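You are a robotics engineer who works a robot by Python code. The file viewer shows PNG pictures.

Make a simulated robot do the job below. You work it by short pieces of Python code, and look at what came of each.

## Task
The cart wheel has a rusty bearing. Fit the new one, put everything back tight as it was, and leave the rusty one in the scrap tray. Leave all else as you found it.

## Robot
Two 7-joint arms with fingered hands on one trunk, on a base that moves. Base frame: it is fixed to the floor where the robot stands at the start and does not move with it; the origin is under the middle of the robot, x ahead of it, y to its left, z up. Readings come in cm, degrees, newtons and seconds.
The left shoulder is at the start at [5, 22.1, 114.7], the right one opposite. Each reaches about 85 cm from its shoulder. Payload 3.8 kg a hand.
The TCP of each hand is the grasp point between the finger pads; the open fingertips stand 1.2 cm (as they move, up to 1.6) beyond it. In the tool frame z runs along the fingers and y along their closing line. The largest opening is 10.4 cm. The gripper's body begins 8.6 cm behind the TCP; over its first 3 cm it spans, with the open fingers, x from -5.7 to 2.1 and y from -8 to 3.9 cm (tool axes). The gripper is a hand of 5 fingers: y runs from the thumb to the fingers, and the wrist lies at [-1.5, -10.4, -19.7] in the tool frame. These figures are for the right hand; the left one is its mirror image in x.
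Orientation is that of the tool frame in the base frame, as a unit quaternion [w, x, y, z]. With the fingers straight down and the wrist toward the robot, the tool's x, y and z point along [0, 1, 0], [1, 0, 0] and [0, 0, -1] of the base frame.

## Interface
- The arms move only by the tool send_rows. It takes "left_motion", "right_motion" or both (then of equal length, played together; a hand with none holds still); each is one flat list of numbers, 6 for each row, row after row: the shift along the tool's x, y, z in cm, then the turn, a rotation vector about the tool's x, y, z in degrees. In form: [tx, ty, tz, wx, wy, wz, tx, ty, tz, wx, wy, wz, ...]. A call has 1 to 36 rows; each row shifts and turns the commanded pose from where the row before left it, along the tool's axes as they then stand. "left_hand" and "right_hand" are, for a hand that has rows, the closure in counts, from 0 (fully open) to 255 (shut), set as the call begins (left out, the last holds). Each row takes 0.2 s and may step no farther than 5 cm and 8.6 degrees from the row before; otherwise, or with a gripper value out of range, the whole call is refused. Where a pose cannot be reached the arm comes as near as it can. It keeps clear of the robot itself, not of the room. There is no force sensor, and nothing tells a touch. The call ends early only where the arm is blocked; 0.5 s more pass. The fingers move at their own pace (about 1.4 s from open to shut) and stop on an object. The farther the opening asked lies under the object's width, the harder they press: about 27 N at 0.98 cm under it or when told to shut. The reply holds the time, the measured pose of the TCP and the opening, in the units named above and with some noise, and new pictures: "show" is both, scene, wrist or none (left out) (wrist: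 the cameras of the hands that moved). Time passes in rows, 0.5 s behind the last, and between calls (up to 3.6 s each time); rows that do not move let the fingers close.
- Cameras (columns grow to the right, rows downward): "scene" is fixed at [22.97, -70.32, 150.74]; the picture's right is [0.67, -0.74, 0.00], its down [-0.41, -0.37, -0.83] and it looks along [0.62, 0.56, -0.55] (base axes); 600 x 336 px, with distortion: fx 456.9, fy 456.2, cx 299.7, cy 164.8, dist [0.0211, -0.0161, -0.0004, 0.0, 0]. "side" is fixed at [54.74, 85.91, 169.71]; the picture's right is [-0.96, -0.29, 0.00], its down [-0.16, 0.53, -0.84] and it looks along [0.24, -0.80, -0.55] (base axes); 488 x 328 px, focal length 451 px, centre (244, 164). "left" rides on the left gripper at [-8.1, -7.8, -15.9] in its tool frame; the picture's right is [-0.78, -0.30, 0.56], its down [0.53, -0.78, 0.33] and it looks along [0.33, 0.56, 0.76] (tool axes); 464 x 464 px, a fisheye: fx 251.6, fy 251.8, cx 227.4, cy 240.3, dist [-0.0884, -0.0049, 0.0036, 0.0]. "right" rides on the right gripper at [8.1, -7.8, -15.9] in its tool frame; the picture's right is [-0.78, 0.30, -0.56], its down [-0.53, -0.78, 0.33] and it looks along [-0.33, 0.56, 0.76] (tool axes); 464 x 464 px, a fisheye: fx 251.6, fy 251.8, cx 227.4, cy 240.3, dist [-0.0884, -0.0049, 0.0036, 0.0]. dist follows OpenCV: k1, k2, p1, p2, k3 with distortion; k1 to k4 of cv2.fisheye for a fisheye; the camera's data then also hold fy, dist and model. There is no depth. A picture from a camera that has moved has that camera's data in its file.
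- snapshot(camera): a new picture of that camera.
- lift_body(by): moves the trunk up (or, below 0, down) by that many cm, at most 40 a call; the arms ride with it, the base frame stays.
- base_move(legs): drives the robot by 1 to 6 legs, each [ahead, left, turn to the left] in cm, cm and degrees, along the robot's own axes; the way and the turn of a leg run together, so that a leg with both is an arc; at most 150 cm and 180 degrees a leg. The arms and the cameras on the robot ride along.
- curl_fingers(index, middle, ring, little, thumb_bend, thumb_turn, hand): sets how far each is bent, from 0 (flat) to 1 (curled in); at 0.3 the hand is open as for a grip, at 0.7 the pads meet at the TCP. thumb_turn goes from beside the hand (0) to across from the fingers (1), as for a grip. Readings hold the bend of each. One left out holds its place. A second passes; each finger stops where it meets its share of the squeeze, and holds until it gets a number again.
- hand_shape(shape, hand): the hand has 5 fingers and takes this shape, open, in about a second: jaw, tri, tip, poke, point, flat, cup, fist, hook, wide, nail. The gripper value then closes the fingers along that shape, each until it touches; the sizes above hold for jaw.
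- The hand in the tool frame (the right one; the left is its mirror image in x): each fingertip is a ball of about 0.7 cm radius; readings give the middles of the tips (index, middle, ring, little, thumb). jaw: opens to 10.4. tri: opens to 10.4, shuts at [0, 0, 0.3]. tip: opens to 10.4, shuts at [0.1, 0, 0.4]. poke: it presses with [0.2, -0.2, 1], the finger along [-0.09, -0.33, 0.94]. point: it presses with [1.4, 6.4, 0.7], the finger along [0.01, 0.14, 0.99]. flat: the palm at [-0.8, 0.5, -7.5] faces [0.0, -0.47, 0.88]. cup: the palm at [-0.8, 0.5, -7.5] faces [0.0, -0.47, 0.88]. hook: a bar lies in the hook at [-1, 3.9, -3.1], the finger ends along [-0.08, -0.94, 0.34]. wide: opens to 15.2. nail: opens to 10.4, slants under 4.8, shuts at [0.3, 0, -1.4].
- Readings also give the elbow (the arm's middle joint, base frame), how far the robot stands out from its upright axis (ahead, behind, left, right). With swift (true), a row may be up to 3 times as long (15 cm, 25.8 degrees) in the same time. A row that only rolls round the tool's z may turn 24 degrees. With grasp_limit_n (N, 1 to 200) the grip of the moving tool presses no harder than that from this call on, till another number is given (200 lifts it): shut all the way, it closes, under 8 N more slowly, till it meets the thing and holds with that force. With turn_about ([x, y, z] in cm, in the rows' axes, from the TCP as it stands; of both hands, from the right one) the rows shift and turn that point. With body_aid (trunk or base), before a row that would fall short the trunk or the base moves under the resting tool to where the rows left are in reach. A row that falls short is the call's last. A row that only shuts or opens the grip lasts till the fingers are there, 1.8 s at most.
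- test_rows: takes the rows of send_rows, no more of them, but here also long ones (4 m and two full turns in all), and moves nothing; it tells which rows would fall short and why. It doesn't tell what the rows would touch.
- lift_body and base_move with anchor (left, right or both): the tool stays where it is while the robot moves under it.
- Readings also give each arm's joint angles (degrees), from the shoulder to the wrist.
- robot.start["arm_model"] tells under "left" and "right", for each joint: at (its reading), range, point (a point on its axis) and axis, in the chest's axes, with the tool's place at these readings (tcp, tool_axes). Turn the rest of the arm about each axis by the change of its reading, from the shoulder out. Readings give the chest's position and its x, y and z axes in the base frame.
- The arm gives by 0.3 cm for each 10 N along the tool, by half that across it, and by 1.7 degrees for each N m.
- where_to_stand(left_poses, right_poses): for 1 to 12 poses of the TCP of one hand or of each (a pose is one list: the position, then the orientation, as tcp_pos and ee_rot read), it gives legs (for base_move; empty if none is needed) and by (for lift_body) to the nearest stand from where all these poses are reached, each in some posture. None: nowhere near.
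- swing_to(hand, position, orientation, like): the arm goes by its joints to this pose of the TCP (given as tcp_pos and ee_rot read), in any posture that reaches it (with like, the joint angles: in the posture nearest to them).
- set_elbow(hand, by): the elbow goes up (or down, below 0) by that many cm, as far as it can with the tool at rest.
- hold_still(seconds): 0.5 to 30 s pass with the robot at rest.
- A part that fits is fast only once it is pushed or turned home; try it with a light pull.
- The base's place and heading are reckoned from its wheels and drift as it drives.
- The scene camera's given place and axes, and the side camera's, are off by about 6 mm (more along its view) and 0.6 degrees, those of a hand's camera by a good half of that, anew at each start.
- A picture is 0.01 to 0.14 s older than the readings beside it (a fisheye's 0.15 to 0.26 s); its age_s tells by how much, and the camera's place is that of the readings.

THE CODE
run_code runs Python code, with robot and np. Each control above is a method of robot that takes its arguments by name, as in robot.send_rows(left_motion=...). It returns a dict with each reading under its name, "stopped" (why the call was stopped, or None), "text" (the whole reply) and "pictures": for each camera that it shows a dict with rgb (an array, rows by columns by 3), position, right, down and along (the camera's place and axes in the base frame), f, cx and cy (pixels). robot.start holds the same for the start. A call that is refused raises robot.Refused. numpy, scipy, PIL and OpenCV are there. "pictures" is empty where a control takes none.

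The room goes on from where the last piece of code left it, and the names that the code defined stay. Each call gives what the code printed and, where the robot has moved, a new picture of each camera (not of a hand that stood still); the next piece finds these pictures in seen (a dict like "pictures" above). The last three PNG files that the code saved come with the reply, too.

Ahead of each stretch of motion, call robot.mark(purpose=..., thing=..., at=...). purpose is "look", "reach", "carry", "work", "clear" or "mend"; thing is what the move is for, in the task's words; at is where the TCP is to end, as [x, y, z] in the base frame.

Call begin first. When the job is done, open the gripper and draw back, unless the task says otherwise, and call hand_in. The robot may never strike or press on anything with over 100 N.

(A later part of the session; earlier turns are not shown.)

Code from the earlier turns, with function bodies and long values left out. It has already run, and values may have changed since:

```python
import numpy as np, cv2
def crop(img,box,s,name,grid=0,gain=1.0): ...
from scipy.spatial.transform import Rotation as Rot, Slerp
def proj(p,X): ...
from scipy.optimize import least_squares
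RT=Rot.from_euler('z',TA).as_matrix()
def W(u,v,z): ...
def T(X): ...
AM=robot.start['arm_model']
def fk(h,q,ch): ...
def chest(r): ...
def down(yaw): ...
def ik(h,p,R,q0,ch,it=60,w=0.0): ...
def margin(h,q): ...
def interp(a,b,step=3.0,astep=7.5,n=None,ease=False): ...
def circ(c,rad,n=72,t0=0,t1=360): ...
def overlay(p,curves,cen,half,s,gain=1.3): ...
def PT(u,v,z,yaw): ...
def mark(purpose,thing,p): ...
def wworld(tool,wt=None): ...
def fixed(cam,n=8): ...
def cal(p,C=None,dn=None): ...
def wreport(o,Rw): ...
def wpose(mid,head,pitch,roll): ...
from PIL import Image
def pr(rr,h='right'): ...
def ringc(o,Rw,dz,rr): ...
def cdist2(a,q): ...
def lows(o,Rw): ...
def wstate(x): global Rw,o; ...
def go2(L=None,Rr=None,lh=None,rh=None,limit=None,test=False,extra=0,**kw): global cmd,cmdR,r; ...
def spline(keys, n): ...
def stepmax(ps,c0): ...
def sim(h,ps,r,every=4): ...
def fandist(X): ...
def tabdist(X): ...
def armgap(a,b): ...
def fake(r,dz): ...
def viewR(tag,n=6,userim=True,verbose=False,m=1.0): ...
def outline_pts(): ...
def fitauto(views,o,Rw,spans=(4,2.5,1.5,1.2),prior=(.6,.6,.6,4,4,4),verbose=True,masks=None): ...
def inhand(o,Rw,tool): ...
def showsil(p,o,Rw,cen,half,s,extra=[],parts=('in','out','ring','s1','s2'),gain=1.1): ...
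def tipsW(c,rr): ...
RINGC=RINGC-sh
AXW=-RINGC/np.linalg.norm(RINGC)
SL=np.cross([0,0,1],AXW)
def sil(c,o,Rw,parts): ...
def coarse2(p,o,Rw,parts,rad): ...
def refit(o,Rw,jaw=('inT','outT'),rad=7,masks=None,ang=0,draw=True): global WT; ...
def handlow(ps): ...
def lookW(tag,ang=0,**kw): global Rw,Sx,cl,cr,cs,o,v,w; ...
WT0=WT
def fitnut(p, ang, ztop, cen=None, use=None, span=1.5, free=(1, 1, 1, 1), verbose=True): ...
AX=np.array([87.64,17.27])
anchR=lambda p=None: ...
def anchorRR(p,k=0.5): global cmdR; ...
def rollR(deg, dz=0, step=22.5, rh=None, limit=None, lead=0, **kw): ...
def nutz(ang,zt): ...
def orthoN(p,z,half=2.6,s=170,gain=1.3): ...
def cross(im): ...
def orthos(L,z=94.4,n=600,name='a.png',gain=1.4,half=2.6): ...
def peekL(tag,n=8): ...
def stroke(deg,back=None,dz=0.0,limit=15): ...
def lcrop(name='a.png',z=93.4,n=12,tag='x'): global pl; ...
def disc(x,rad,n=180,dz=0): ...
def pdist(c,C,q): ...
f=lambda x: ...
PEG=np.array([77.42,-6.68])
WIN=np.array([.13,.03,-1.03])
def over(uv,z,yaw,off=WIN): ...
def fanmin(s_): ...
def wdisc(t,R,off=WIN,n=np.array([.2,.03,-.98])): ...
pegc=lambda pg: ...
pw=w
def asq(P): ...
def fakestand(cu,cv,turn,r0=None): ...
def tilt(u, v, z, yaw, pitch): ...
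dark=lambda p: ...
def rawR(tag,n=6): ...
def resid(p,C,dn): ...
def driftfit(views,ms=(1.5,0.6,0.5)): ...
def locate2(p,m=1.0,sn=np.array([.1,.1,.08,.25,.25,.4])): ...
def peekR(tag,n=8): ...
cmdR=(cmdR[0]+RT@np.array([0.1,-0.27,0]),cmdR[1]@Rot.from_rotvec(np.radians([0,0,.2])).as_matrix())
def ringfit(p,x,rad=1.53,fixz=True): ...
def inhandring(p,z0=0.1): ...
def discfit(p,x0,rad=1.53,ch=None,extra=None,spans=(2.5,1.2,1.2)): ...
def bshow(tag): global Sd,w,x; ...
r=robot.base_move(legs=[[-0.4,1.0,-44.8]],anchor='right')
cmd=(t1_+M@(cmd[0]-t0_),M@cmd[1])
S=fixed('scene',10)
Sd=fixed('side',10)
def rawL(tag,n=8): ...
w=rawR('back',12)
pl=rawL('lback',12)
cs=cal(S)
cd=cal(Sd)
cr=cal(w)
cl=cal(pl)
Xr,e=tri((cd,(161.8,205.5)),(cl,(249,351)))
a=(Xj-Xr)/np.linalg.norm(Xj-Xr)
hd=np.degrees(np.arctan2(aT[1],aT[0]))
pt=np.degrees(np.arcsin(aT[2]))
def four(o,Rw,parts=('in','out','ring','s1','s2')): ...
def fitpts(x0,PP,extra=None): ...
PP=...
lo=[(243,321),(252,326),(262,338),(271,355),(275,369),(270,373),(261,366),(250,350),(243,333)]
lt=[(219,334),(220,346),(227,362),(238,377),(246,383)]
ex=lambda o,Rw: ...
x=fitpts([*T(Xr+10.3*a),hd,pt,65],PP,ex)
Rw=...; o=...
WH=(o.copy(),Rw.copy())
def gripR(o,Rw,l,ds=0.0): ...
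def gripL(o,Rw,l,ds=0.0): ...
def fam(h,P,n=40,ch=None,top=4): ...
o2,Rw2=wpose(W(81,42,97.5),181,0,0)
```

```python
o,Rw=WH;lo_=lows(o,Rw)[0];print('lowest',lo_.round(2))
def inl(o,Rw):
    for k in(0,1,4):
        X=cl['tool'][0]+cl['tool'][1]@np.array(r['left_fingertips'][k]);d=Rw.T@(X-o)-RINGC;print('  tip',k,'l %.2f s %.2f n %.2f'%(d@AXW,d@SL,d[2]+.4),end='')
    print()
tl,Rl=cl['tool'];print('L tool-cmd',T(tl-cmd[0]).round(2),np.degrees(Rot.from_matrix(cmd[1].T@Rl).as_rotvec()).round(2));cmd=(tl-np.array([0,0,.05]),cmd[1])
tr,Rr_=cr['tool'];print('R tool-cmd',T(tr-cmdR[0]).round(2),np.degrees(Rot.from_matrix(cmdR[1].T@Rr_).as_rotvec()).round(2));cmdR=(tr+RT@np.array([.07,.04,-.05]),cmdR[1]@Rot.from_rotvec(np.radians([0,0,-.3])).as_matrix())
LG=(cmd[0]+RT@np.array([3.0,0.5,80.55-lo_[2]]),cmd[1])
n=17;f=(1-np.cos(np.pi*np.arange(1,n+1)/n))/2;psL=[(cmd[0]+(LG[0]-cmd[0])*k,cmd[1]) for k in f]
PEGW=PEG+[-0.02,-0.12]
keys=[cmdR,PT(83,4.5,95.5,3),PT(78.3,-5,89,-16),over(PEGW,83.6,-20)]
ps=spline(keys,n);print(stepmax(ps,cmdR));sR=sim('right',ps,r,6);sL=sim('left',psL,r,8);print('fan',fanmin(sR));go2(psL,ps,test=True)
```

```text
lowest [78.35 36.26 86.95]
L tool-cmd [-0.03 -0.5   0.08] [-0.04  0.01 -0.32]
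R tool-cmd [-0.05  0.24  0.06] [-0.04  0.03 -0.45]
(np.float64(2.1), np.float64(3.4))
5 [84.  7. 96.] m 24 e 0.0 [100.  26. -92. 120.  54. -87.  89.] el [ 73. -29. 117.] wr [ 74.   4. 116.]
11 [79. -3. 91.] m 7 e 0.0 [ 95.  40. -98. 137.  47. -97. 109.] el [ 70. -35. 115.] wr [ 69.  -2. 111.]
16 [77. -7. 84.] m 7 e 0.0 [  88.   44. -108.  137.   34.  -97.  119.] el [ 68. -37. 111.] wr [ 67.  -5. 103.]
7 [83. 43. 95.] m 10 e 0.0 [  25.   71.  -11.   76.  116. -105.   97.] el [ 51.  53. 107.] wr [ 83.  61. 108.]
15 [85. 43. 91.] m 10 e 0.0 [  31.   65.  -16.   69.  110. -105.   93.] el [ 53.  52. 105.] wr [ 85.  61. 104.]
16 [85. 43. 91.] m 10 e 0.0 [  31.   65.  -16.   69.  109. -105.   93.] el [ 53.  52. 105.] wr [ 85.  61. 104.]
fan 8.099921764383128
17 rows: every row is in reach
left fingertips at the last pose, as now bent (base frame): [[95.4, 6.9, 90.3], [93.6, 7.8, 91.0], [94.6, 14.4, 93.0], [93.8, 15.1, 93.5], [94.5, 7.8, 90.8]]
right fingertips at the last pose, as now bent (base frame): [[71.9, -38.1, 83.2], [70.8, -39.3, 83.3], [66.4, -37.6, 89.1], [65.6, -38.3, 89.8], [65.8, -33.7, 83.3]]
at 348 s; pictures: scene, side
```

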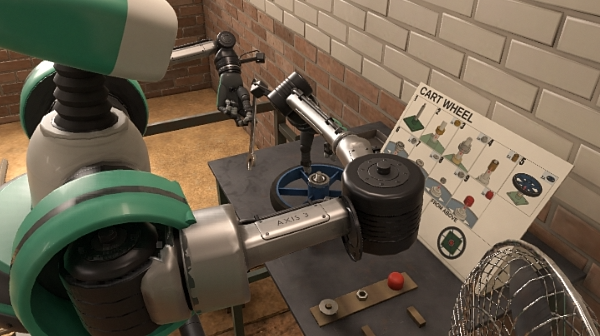

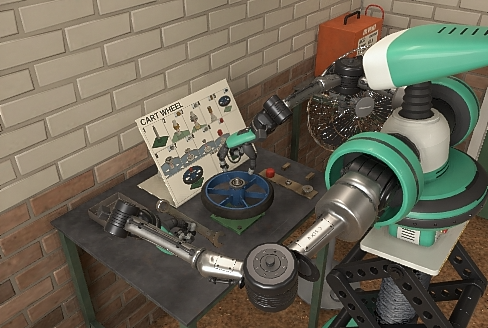

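```python
mark('reach','washer',W(*PEGW,80.55))
r=robot.hand_shape(shape='nail',hand='right')
go2(psL,ps,rh=152);pr(r);pr(r,'left')
w=peekR('w2a',12)
pl=rawL('l2a',10);locate2(pl);cl=cal(pl);print('L',T(cl['tool'][0]).round(2),len(pl['obs']),len(pl['rim']))
S=fixed('scene',10);Sd=fixed('side',10);cs=cal(S);cd=cal(Sd)
o,Rw=wworld(cl['tool'])
def three(o,Rw,parts=('in','out','ring','s1','s2'),name='a.png'):
    Image.fromarray(np.hstack([cv2.resize(a_,(500,500)) for a_ in(showsil(Sd,o,Rw,o+Rw@RINGC/2,45,7,parts=parts),showsil(pl,o,Rw,o+Rw@(RINGC+2*AXW),80,4,parts=parts),showsil(S,o,Rw,o+Rw@RINGC/2,53,6,parts=parts))])).save(name)
three(o,Rw)
x=np.array([*PEGW,81.8,0,0]);Image.fromarray(overlay(w,[disc(x,1.78,60),disc(x,.68,30)],W(*x[:3]),40,8)).save('b.png')
```

```text
t 352.3 stopped None | tcp(uvz) [84.69 43.64 91.02] yaw 149.6 z [ 0.042 -0.989 -0.144] | w 0.0 | q [29.6, 66.1, -14.7, 70.8, 110.3, -105.1, 93.9] elbow [ 53.  52. 105.]
   read-cmd [-0.    0.27 -0.11] [ 0.01 -0.34 -0.24] tips [-1.08, 0.59, 0.45] [1.06, 0.36, 0.15] [0.15, 0.42, -0.07]
t 352.3 stopped None | tcp(uvz) [77.19 -6.91 83.74] yaw -19.6 z [ 0.002  0.003 -1.   ] | w 4.34 | q [87.6, 44.6, -108.2, 138.6, 33.4, -96.9, 118.6] elbow [ 68. -37. 111.]
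   read-cmd [-0.14 -0.    0.14] [-0.08  0.19 -0.35] tips [0.14, 2.81, -1.45] [-0.89, -0.38, -4.68] [0.12, -2.99, -1.47]
352.3 nail 4.34 [0.63, 0.93, 0.95, 0.96, 0.41, 1.0] [[0.14, 2.81, -1.45], [-0.89, -0.38, -4.68], [-2.53, -0.73, -5.57], [-3.63, -0.76, -6.1], [0.12, -2.99, -1.47]]
352.3 tri 0.0 [0.67, 0.71, 1.0, 1.0, 0.77, 1.0] [[-1.08, 0.59, 0.45], [1.06, 0.36, 0.15], [2.39, -0.44, -6.57], [3.62, -0.58, -7.01], [0.15, 0.42, -0.07]]
w2a n 11 rim 15 tool [77.2  -6.98 83.88] tool-cmd [-0.13 -0.07  0.28] [-0.07  0.29 -0.63]
L [84.65 43.36 91.17] 13 41
at 352 s; pictures: scene, right, left, side, a.png, b.png
```

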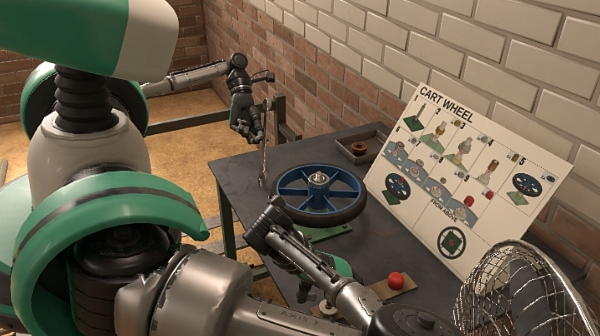

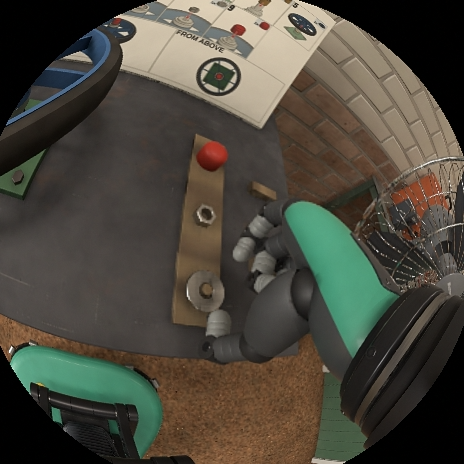

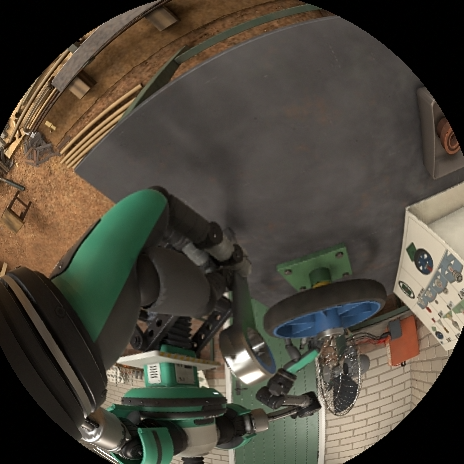

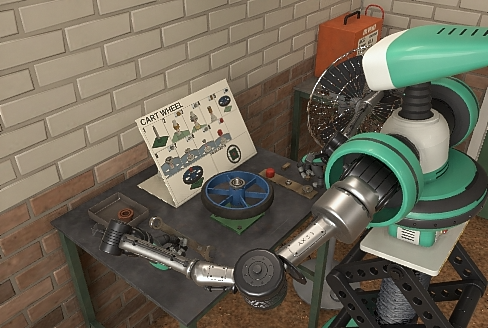

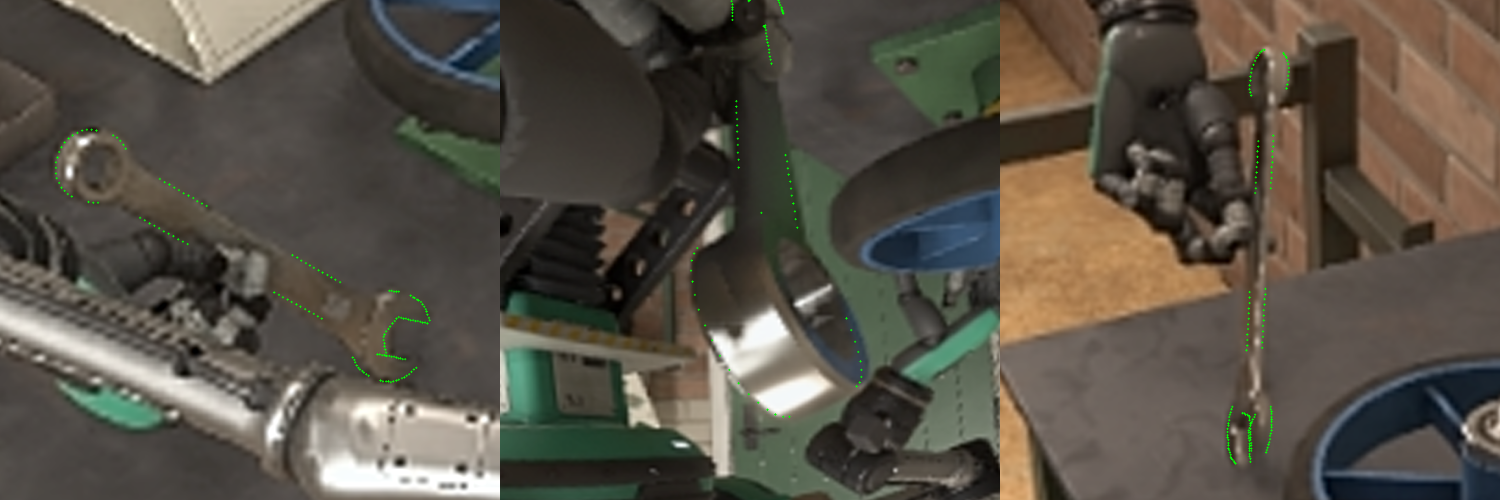

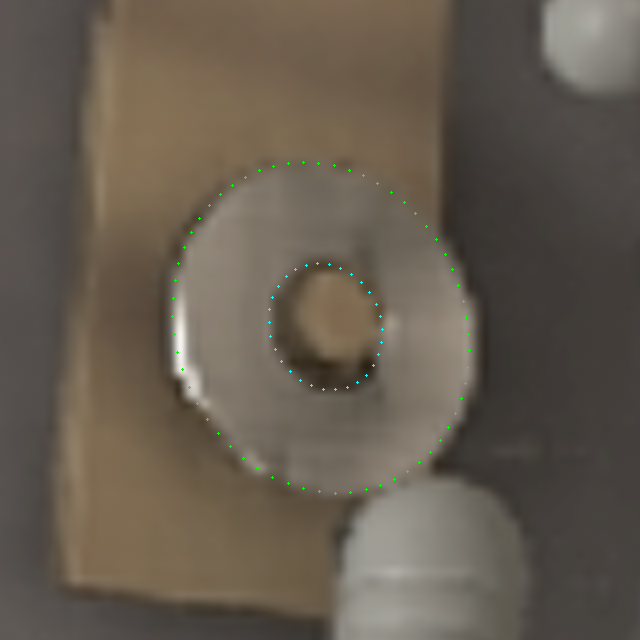

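```python
G=PT(77.46,-6.82,80.42,-20)
go2(None,interp(cmdR,G,n=4));w=peekR('w2b',8)
go2(None,[G],rh=255,limit=5);pr(r)
U1=(G[0]+[0,0,2.4],G[1]);mark('carry','washer',W(*AX,92.3))
go2(None,interp(G,U1,n=3));pr(r);w=peekR('w2c',12)
t,R=cal(w)['tool'];x=wdisc(t,R)
Image.fromarray(np.hstack([overlay(w,[disc(x,1.78,60),disc(x,.7,30)],W(*x[:3]),40,8),overlay(w,[],W(*x[:3]),40,8)])).save('a.png')
```

```text
t 353.5 stopped None | tcp(uvz) [77.35 -6.68 80.43] yaw -19.5 z [ 0.001  0.001 -1.   ] | w 4.34 | q [84.0, 43.1, -110.7, 134.7, 28.6, -94.5, 119.5] elbow [ 68. -36. 109.]
   read-cmd [-0.11  0.14  0.01] [-0.03  0.09 -0.46] tips [0.14, 2.81, -1.45] [-0.89, -0.38, -4.68] [0.12, -2.99, -1.47]
w2b n 7 rim 10 tool [77.31 -7.04 80.62] tool-cmd [-0.15 -0.22  0.2 ] [ 0.03  0.1  -0.46]
t 354.8 stopped None | tcp(uvz) [77.36 -6.67 80.48] yaw -19.5 z [ 0.002  0.003 -1.   ] | w 3.1 | q [84.1, 43.1, -110.7, 134.8, 28.6, -94.5, 119.5] elbow [ 68. -37. 109.]
   read-cmd [-0.1   0.15  0.06] [-0.08  0.19 -0.46] tips [0.17, 2.08, -1.36] [-0.82, -0.42, -5.04] [0.22, -2.33, -1.52]
354.8 nail 3.1 [0.71, 0.95, 0.98, 0.99, 0.5, 1.0] [[0.17, 2.08, -1.36], [-0.82, -0.42, -5.04], [-2.48, -0.7, -5.87], [-3.62, -0.79, -6.48], [0.22, -2.33, -1.52]]
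t 355.8 stopped None | tcp(uvz) [77.38 -6.64 83.01] yaw -19.5 z [ 0.004  0.001 -1.   ] | w 2.93 | q [86.8, 43.9, -108.8, 137.4, 32.4, -96.3, 118.8] elbow [ 68. -37. 110.]
   read-cmd [-0.08  0.18  0.19] [-0.18  0.14 -0.46] tips [0.17, 2.08, -1.36] [-0.89, -0.29, -5.66] [0.22, -2.33, -1.52]
355.8 nail 2.93 [0.71, 1.0, 1.0, 1.0, 0.5, 1.0] [[0.17, 2.08, -1.36], [-0.89, -0.29, -5.66], [-2.47, -0.51, -6.38], [-3.72, -0.61, -6.98], [0.22, -2.33, -1.52]]
w2c n 10 rim 13 tool [77.27 -6.94 82.65] tool-cmd [-0.19 -0.12 -0.17] [ 0.09  0.15 -0.27]
at 356 s; pictures: scene, right, side, a.png
```

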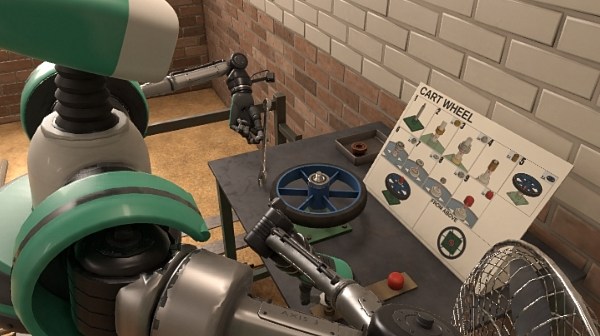

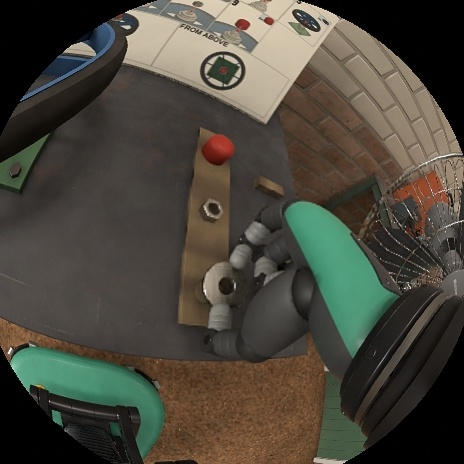

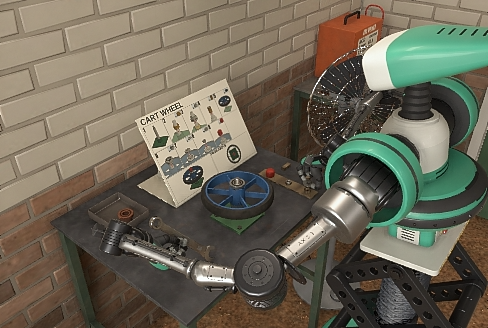

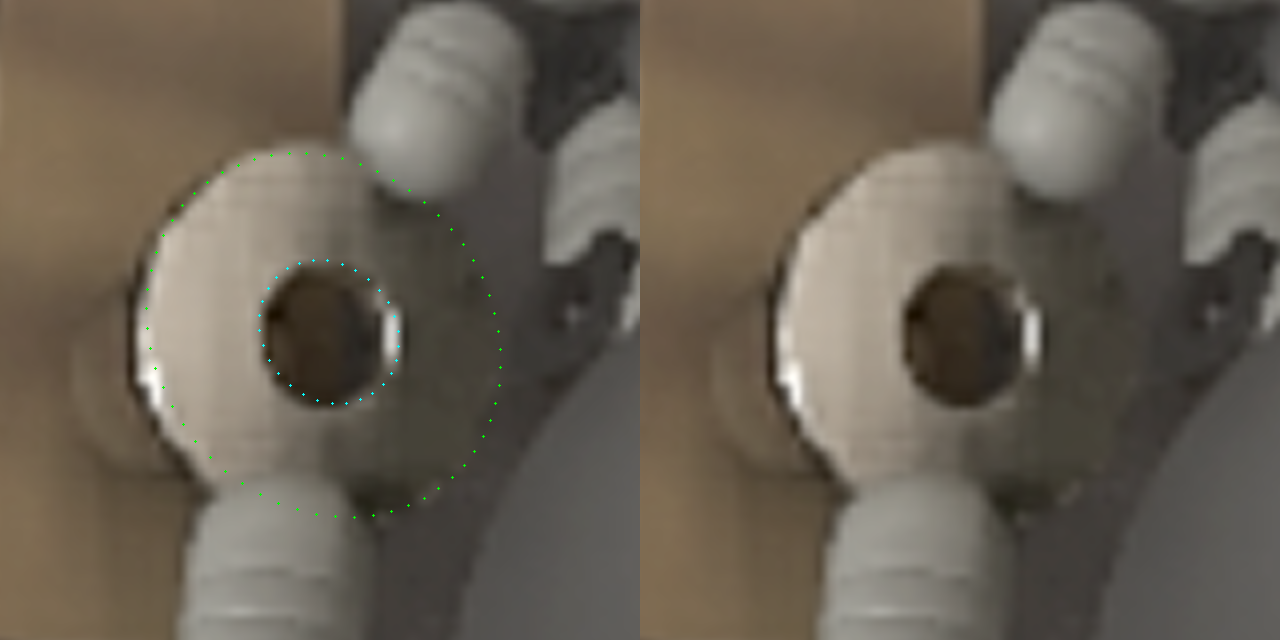

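```python
def washpose(uv,zc,yaw,phi,off=None):
    off=WIN if off is None else off
    R=down(yaw)@Rot.from_euler('y',phi,degrees=True).as_matrix();return (W(uv[0],uv[1],zc)-R@off,R)
WIN=np.array([.15,.03,-1.05])
keys=[cmdR,washpose((78.3,-5),90,-20,2),washpose((83,4.5),96.2,-20,7),washpose((87.2,15.3),97.3,-20,12),washpose(AX+[0.1,0.05],95.7,-20,13)]
ps=spline(keys,18);print(stepmax(ps,cmdR));sR=sim('right',ps,r,4);print('fan',fanmin(sR))
go2(None,ps);pr(r)
w=peekR('w2d',14);cr=cal(w);t,R=cr['tool'];x=wdisc(t,R,WIN,np.array([.3,.03,-.95]));print(x.round(2))
pl=rawL('l2d',14);locate2(pl);cl=cal(pl);Sd=fixed('side',16);cd=cal(Sd)
uv=proj(cr,[W(*x[:3])])[0];print(uv);crop(w['rgb'],(195,255,259,319),14,'a.png',grid=5,gain=1.3)
stud=[circ(W(*AX,94.62),.6,16)]
Image.fromarray(np.hstack([overlay(pl,[disc(x,1.78,40)]+stud,W(*AX,95),20,15)[::-1,::-1],overlay(pl,[],W(*AX,95),20,15)[::-1,::-1]])).save('b.png')
Image.fromarray(np.hstack([overlay(Sd,[disc(x,1.78,40)]+stud,W(*AX,95),15,20),overlay(Sd,[],W(*AX,95),15,20)])).save('c.png')
```

```text
(np.float64(2.2), np.float64(0.9))
3 [78. -5. 89.] m 5 e 0.0 [  92.   42. -100.  139.   44. -100.  117.] el [ 69. -36. 113.] wr [ 68.  -3. 109.]
7 [81.  1. 94.] m 13 e 0.0 [  95.   32.  -93.  131.   50. -102.  117.] el [ 72. -32. 114.] wr [ 70.   1. 113.]
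11 [84.  8. 96.] m 14 e 0.0 [  96.   19.  -89.  117.   52. -101.  116.] el [ 74. -26. 115.] wr [ 73.   7. 116.]
15 [87. 15. 96.] m 18 e 0.0 [ 96.   8. -89. 102.  50. -97. 116.] el [ 75. -20. 115.] wr [ 75.  13. 115.]
17 [88. 17. 95.] m 21 e 0.0 [ 94.   4. -91.  97.  48. -94. 117.] el [ 75. -17. 114.] wr [ 76.  15. 114.]
fan 7.938863390398183
t 359.8 stopped None | tcp(uvz) [87.44 17.38 94.63] yaw -20.0 z [ 0.079  0.212 -0.974] | w 2.89 | q [93.9, 4.3, -90.5, 98.6, 47.6, -94.7, 117.3] elbow [ 75. -18. 114.]
   read-cmd [-0.3  -0.04 -0.02] [-0.1   0.1  -0.07] tips [0.17, 2.08, -1.36] [-0.89, -0.29, -5.66] [0.22, -2.33, -1.52]
359.8 nail 2.89 [0.71, 1.0, 1.0, 1.0, 0.5, 1.0] [[0.17, 2.08, -1.36], [-0.89, -0.29, -5.66], [-2.47, -0.51, -6.38], [-3.72, -0.61, -6.98], [0.22, -2.33, -1.52]]
w2d n 23 rim 44 tool [87.43 17.11 94.66] tool-cmd [-0.31 -0.3   0.01] [-0.1  -0.15  0.1 ]
[87.43 17.02 95.71 -3.8   3.15]
[226.70620973 284.72852865]
at 360 s; pictures: scene, right, side, a.png, b.png, c.png
```

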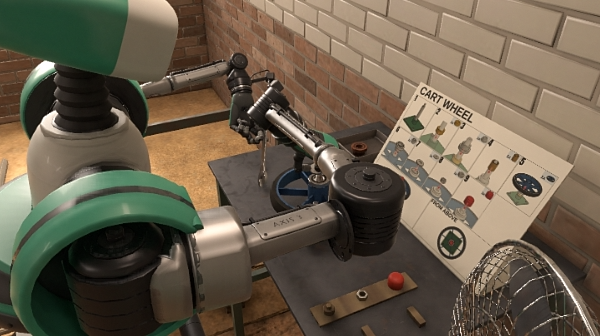

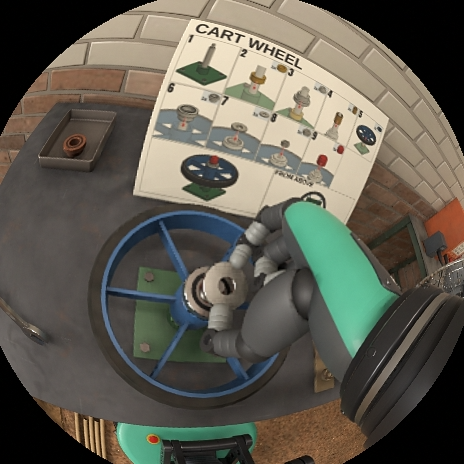

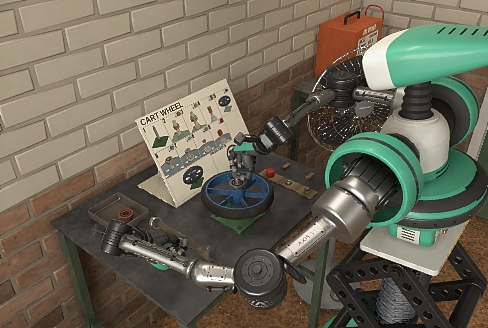

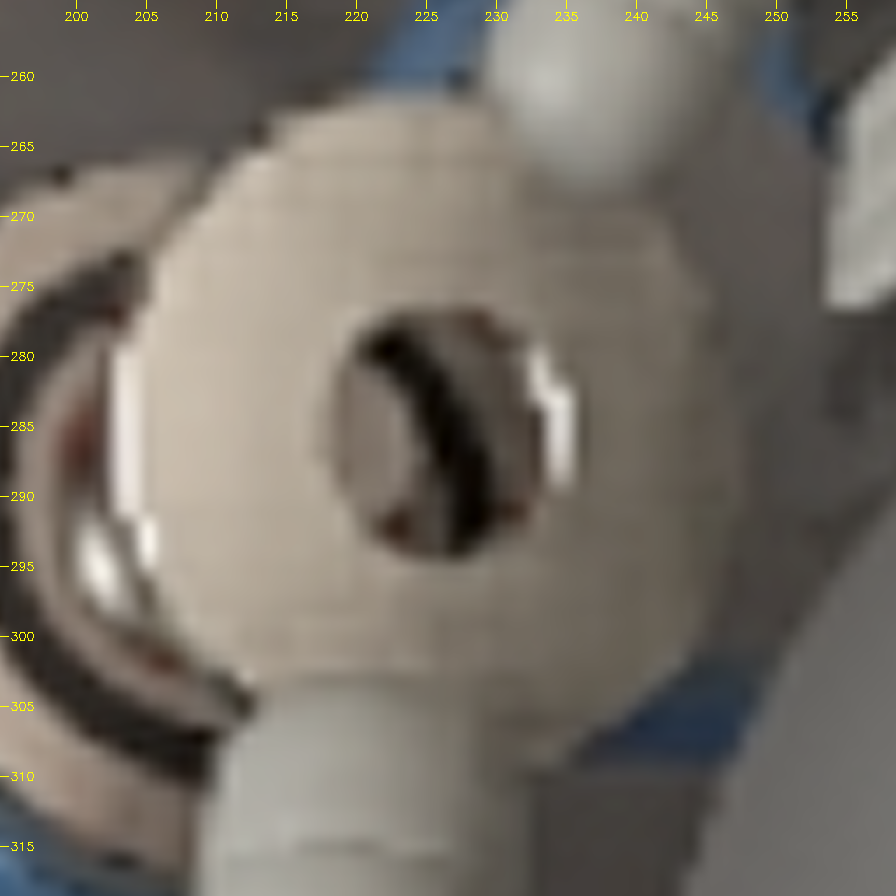

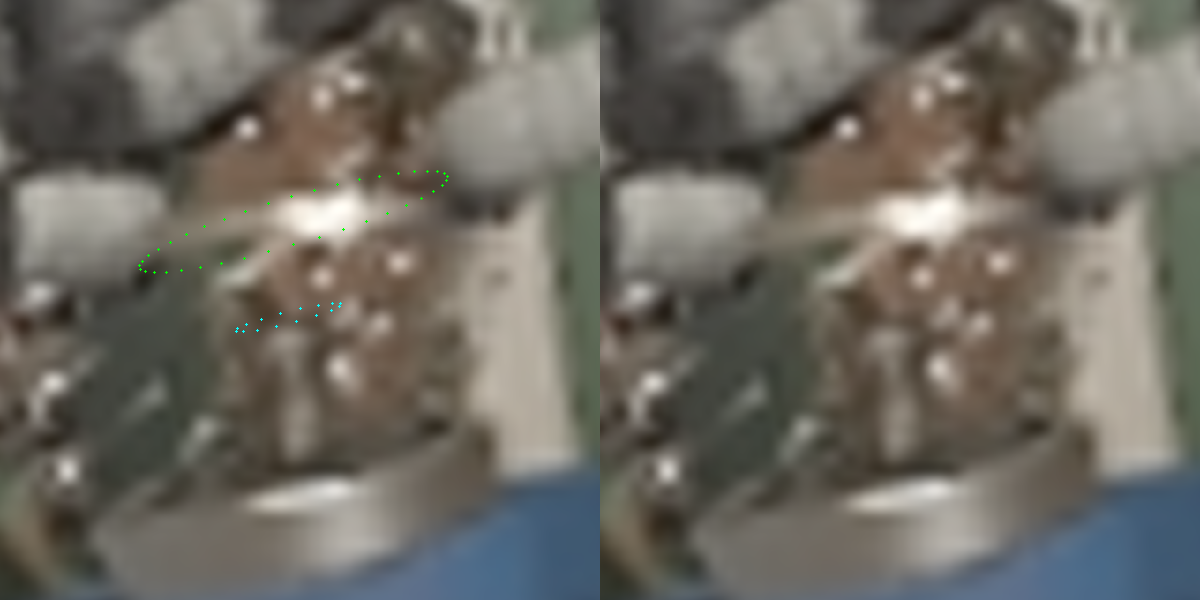

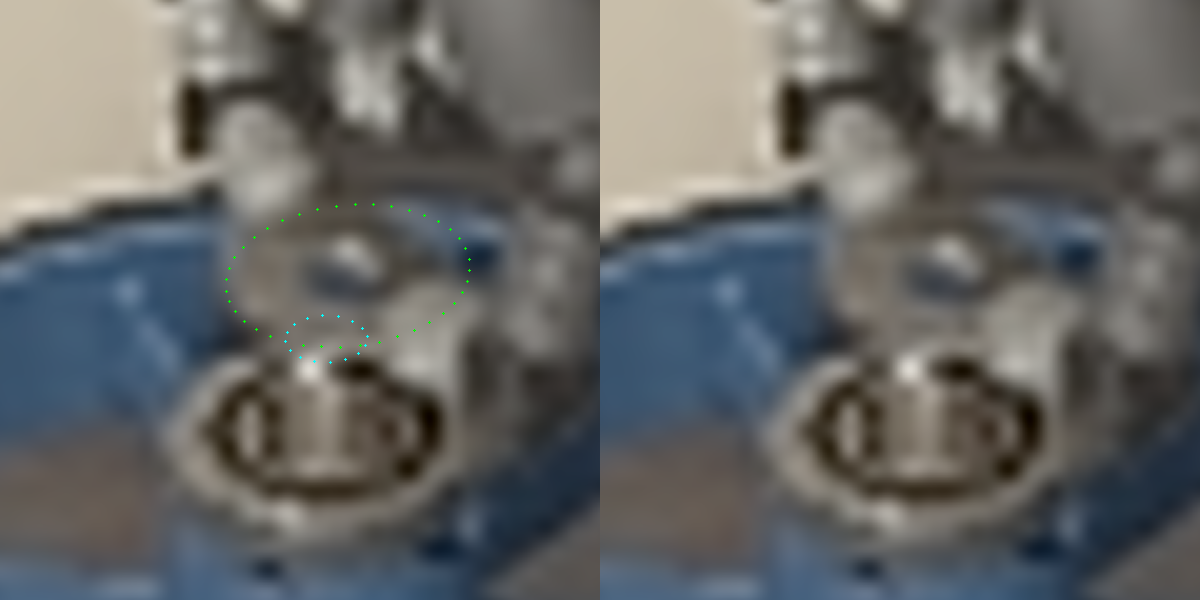

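```python
O=[(224,261.5),(217,262.7),(212,266),(207.5,271.5),(204.5,278),(204,286),(205,293),(208.5,300),(234,308.5),(240,305),(245,299),(247.5,291),(247.3,283),(245,276),(241.5,270)]
H=[(225,276.5),(220,278.5),(218,284),(219,290),(222.5,293.7),(227,294.7),(232,292.5),(235.5,287),(235,281.5),(231,277.5)]
ql=proj(cl,[W(*x[:3])])[0]+[-0.3,0.3];qd=proj(cd,[W(*x[:3])])[0]+[-0.1,0.0]
f=lambda x:np.r_[pdist(cr,disc(x,1.78),O),pdist(cr,disc(x,x[5]),H),(proj(cl,[W(*x[:3])])[0]-ql)*1.5,(proj(cd,[W(*x[:3])])[0]-qd)]
s=least_squares(f,[*x[:3],1,-5,.68],x_scale=[1,1,1,20,20,1],loss='soft_l1',f_scale=.4);print(s.x.round(2),np.abs(s.fun).mean().round(2));x=s.x
WIN=R.T@(W(*x[:3])-t);print('in tool',WIN.round(2))
xb=discfit(w,[*AX,93.2,.1,.1]) 
Image.fromarray(overlay(w,[disc(x,1.78,60),disc(x,x[5],30),circ(W(*AX,94.62),.58,30),circ(W(*AX,93.17),1.53,60)],W(*AX,94.5),40,11)).save('a.png')
```

```text
[87.36 17.05 95.76  2.93 -9.42  0.7 ] 0.23
in tool [ 0.16 -0.05 -1.1 ]
disc [87.72 17.28 92.91  0.25 -3.28] res 0.09 55 in tool [-0.14  0.21  1.76] n [ 0.199 -0.051 -0.979]
at 360 s; pictures: a.png
```

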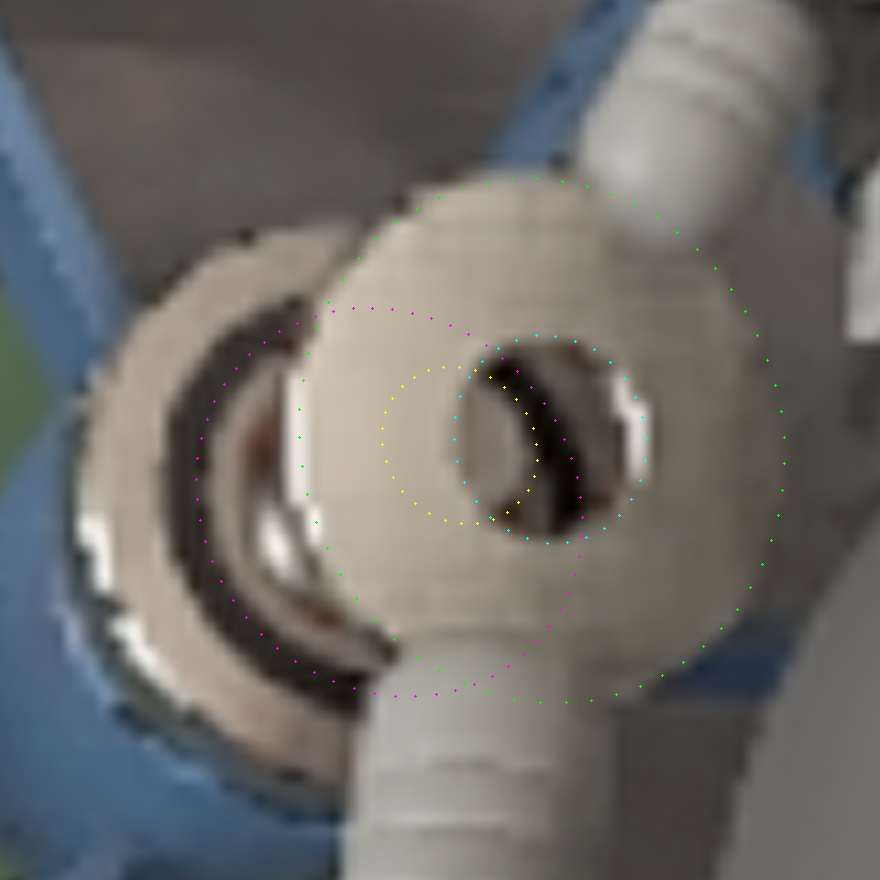

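```python
NW=R.T@(RT@Rot.from_rotvec(np.radians([x[3],x[4],0])).as_matrix()[:,2])
Rn=RT@Rot.from_rotvec(np.radians([-2,8,0])).as_matrix()@RT.T@cmdR[1];cw=cmdR[0]+cmdR[1]@WIN
def wat(du,dv,dz):return (cw+RT@np.array([du,dv,dz])-Rn@WIN,Rn)
go2(None,interp(cmdR,wat(.17,.22,-.7),n=3))
def wshow2(tag):
    global w,cr,x,pl,cl
    w=peekR(tag,12);cr=cal(w);t,R=cr['tool'];x=wdisc(t,R,WIN,NW);print('washer',x.round(2),(x[:2]-AX).round(2))
    pl=rawL('l'+tag,10);locate2(pl);cl=cal(pl)
    Image.fromarray(np.hstack([overlay(w,[disc(x,1.78,60),disc(x,.7,30),circ(W(*AX,94.62),.58,30),circ(W(*AX,93.17),1.53,60)],W(*AX,94.5),36,9),cv2.resize(overlay(pl,[],W(*AX,94.3),20,15)[::-1,::-1],(648,648))])).save('a.png')
wshow2('w2e')
```

```text
t 360.9 stopped None | tcp(uvz) [87.47 17.54 94.08] yaw -19.9 z [-0.057  0.182 -0.982] | w 2.89 | q [92.8, 2.3, -87.9, 91.9, 54.1, -95.0, 110.9] elbow [ 75. -17. 113.]
   read-cmd [-0.29 -0.06  0.13] [-0.05  0.3  -0.35] tips [0.17, 2.08, -1.36] [-0.89, -0.29, -5.66] [0.22, -2.33, -1.52]
w2e n 24 rim 40 tool [87.55 17.43 93.89] tool-cmd [-0.2  -0.17 -0.05] [-0.14  0.1  -0.14]
washer [87.63 17.4  95.    1.17 -1.58] [-0.01  0.13]
at 361 s; pictures: scene, right, side, a.png
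```

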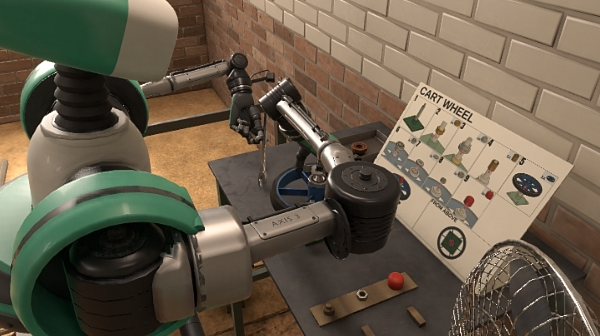

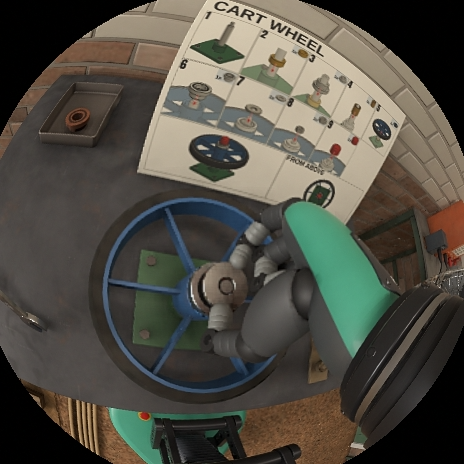

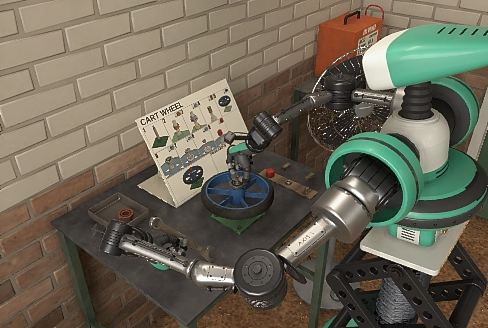

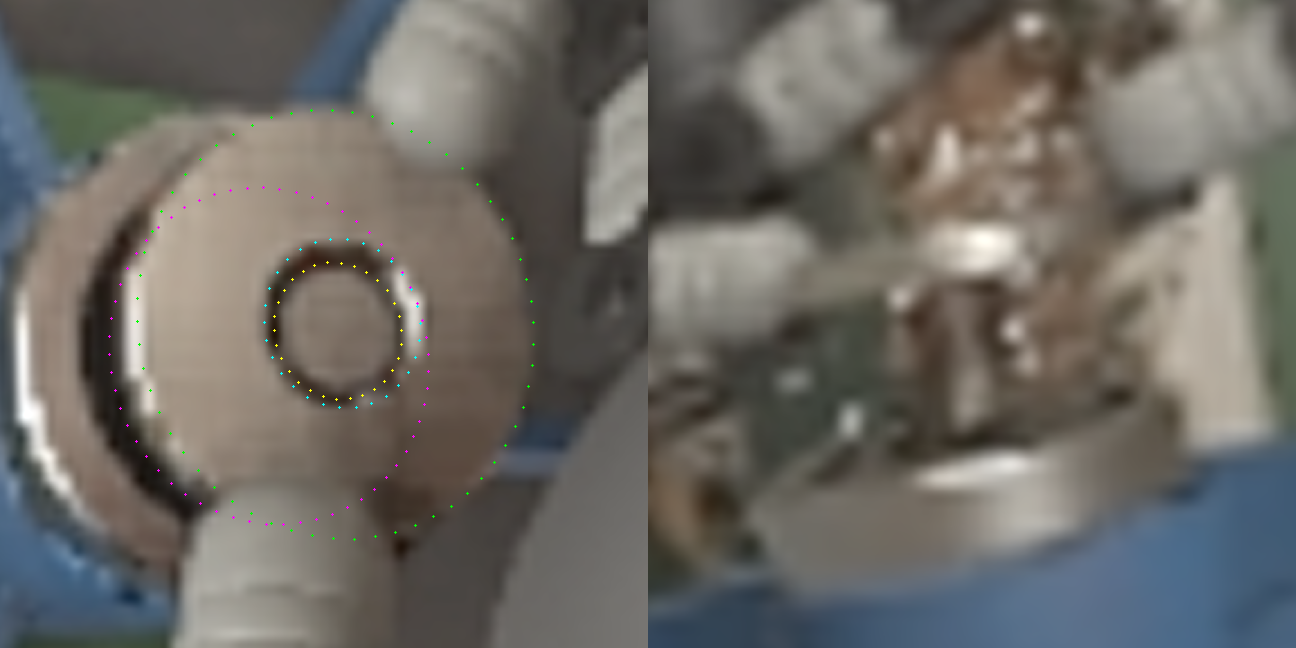

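```python
go2(None,[wat(.17,.14,-.8)]+interp(wat(.17,.14,-.8),wat(.16,.14,-2.05),n=4));wshow2('w2f');pr(r)
```

```text
t 362.2 stopped None | tcp(uvz) [87.68 17.61 92.88] yaw -19.9 z [-0.056  0.18  -0.982] | w 2.83 | q [92.7, 2.4, -89.7, 91.7, 53.9, -93.3, 111.8] elbow [ 75. -17. 113.]
   read-cmd [-0.07  0.09  0.28] [-0.16  0.26 -0.36] tips [0.24, 2.21, -1.27] [-0.89, -0.29, -5.66] [0.07, -2.33, -1.48]
w2f n 24 rim 39 tool [87.64 17.37 92.78] tool-cmd [-0.11 -0.14  0.19] [-0.18  0.13 -0.11]
washer [87.72 17.34 93.89  1.17 -1.63] [0.08 0.07]
362.2 nail 2.83 [0.7, 1.0, 1.0, 1.0, 0.5, 1.0] [[0.24, 2.21, -1.27], [-0.89, -0.29, -5.66], [-2.47, -0.51, -6.38], [-3.72, -0.61, -6.98], [0.07, -2.33, -1.48]]
at 362 s; pictures: scene, right, side, a.png
```

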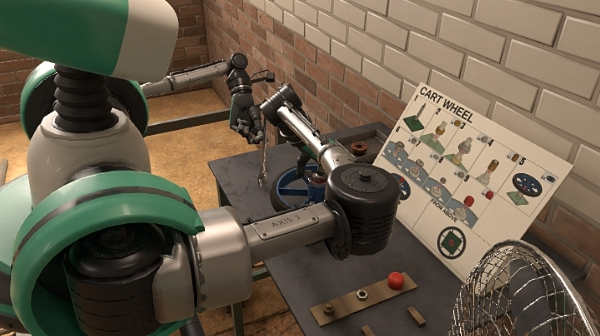

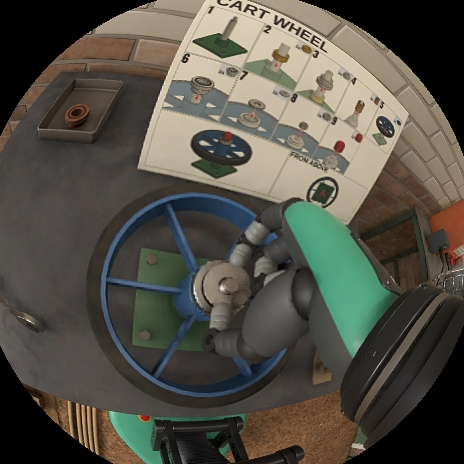

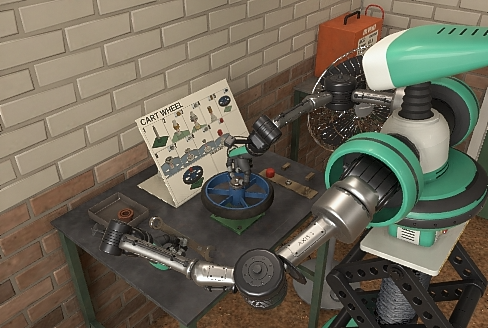

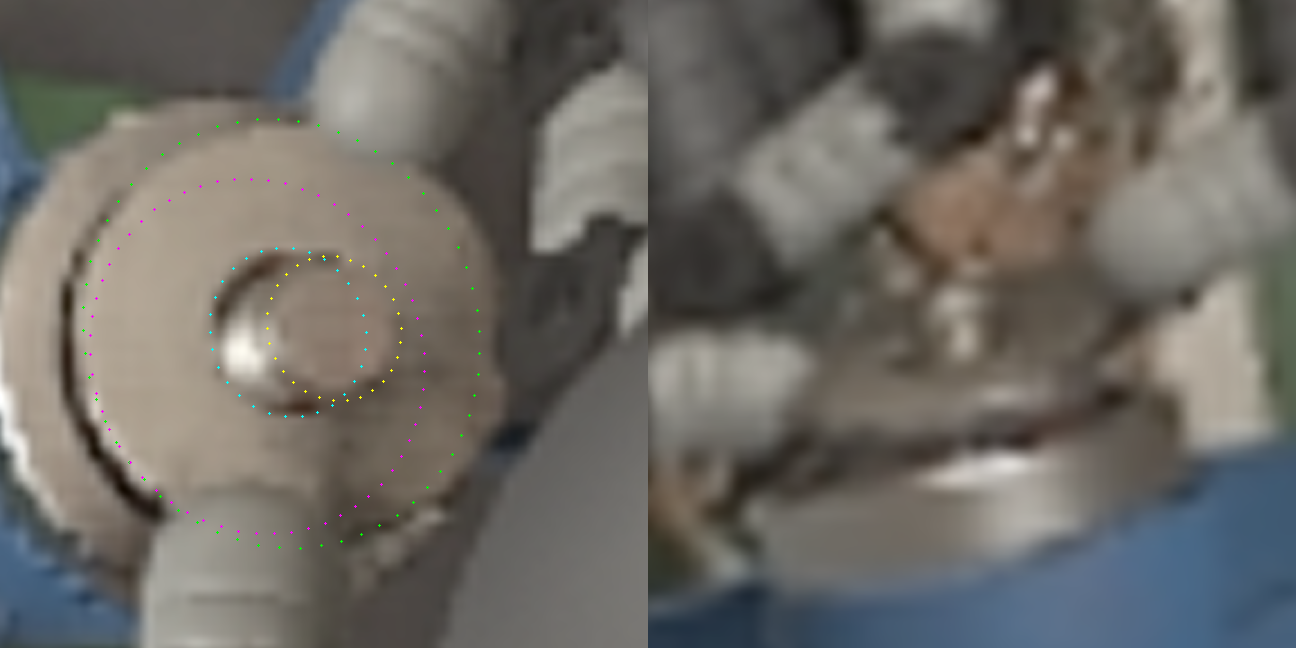

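```python
G=wat(.12,.14,-2.2);U1=(G[0]+[0,0,3.4],G[1]@Rot.from_rotvec(0.4*Rot.from_matrix(G[1].T@down(-20)).as_rotvec()).as_matrix());mark('clear','washer',U1[0])
go2(None,[G,G,G]+interp(G,U1,n=4),rh=150)
w=peekR('w2g',12);pl=rawL('lw2g',12);locate2(pl);cl=cal(pl)
x=np.array([*AX,93.42,0,0])
Image.fromarray(np.hstack([overlay(w,[disc(x,1.78,60)],W(*AX,93.5),36,9),cv2.resize(overlay(pl,[disc(x,1.78,30)],W(*AX,93.8),20,15)[::-1,::-1],(648,648))])).save('a.png')
NUTC,nz,na=fitnut(pw,10,81.42,cen=(85,-6.8),span=2.5)
Image.fromarray(overlay(pw,[np.array([W(NUTC[0]+1.09*np.cos(a_),NUTC[1]+1.09*np.sin(a_),nz) for a_ in np.radians(na+60*np.arange(6))])],W(*NUTC,81.4),20,14)).save('b.png')
o,Rw=wworld(cl['tool']);S=fixed('scene',8);Sd=fixed('side',8);three(o,Rw,name='c.png')
```

```text
t 364.1 stopped None | tcp(uvz) [87.69 17.49 95.78] yaw -19.8 z [-0.034  0.109 -0.993] | w 4.43 | q [95.9, -0.1, -88.1, 90.0, 55.6, -98.5, 109.0] elbow [ 75. -16. 115.]
   read-cmd [-0.01 -0.02 -0.07] [-0.08  0.19 -0.51] tips [0.1, 2.92, -1.38] [-0.9, -0.31, -4.71] [0.06, -2.84, -1.54]
w2g n 24 rim 40 tool [87.65 17.32 95.69] tool-cmd [-0.06 -0.19 -0.15] [-0.08  0.3   0.05]
nut [85.   -6.69] top 81.33 angle 15.1 res 0.24
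at 364 s; pictures: scene, right, side, a.png, b.png, c.png
```

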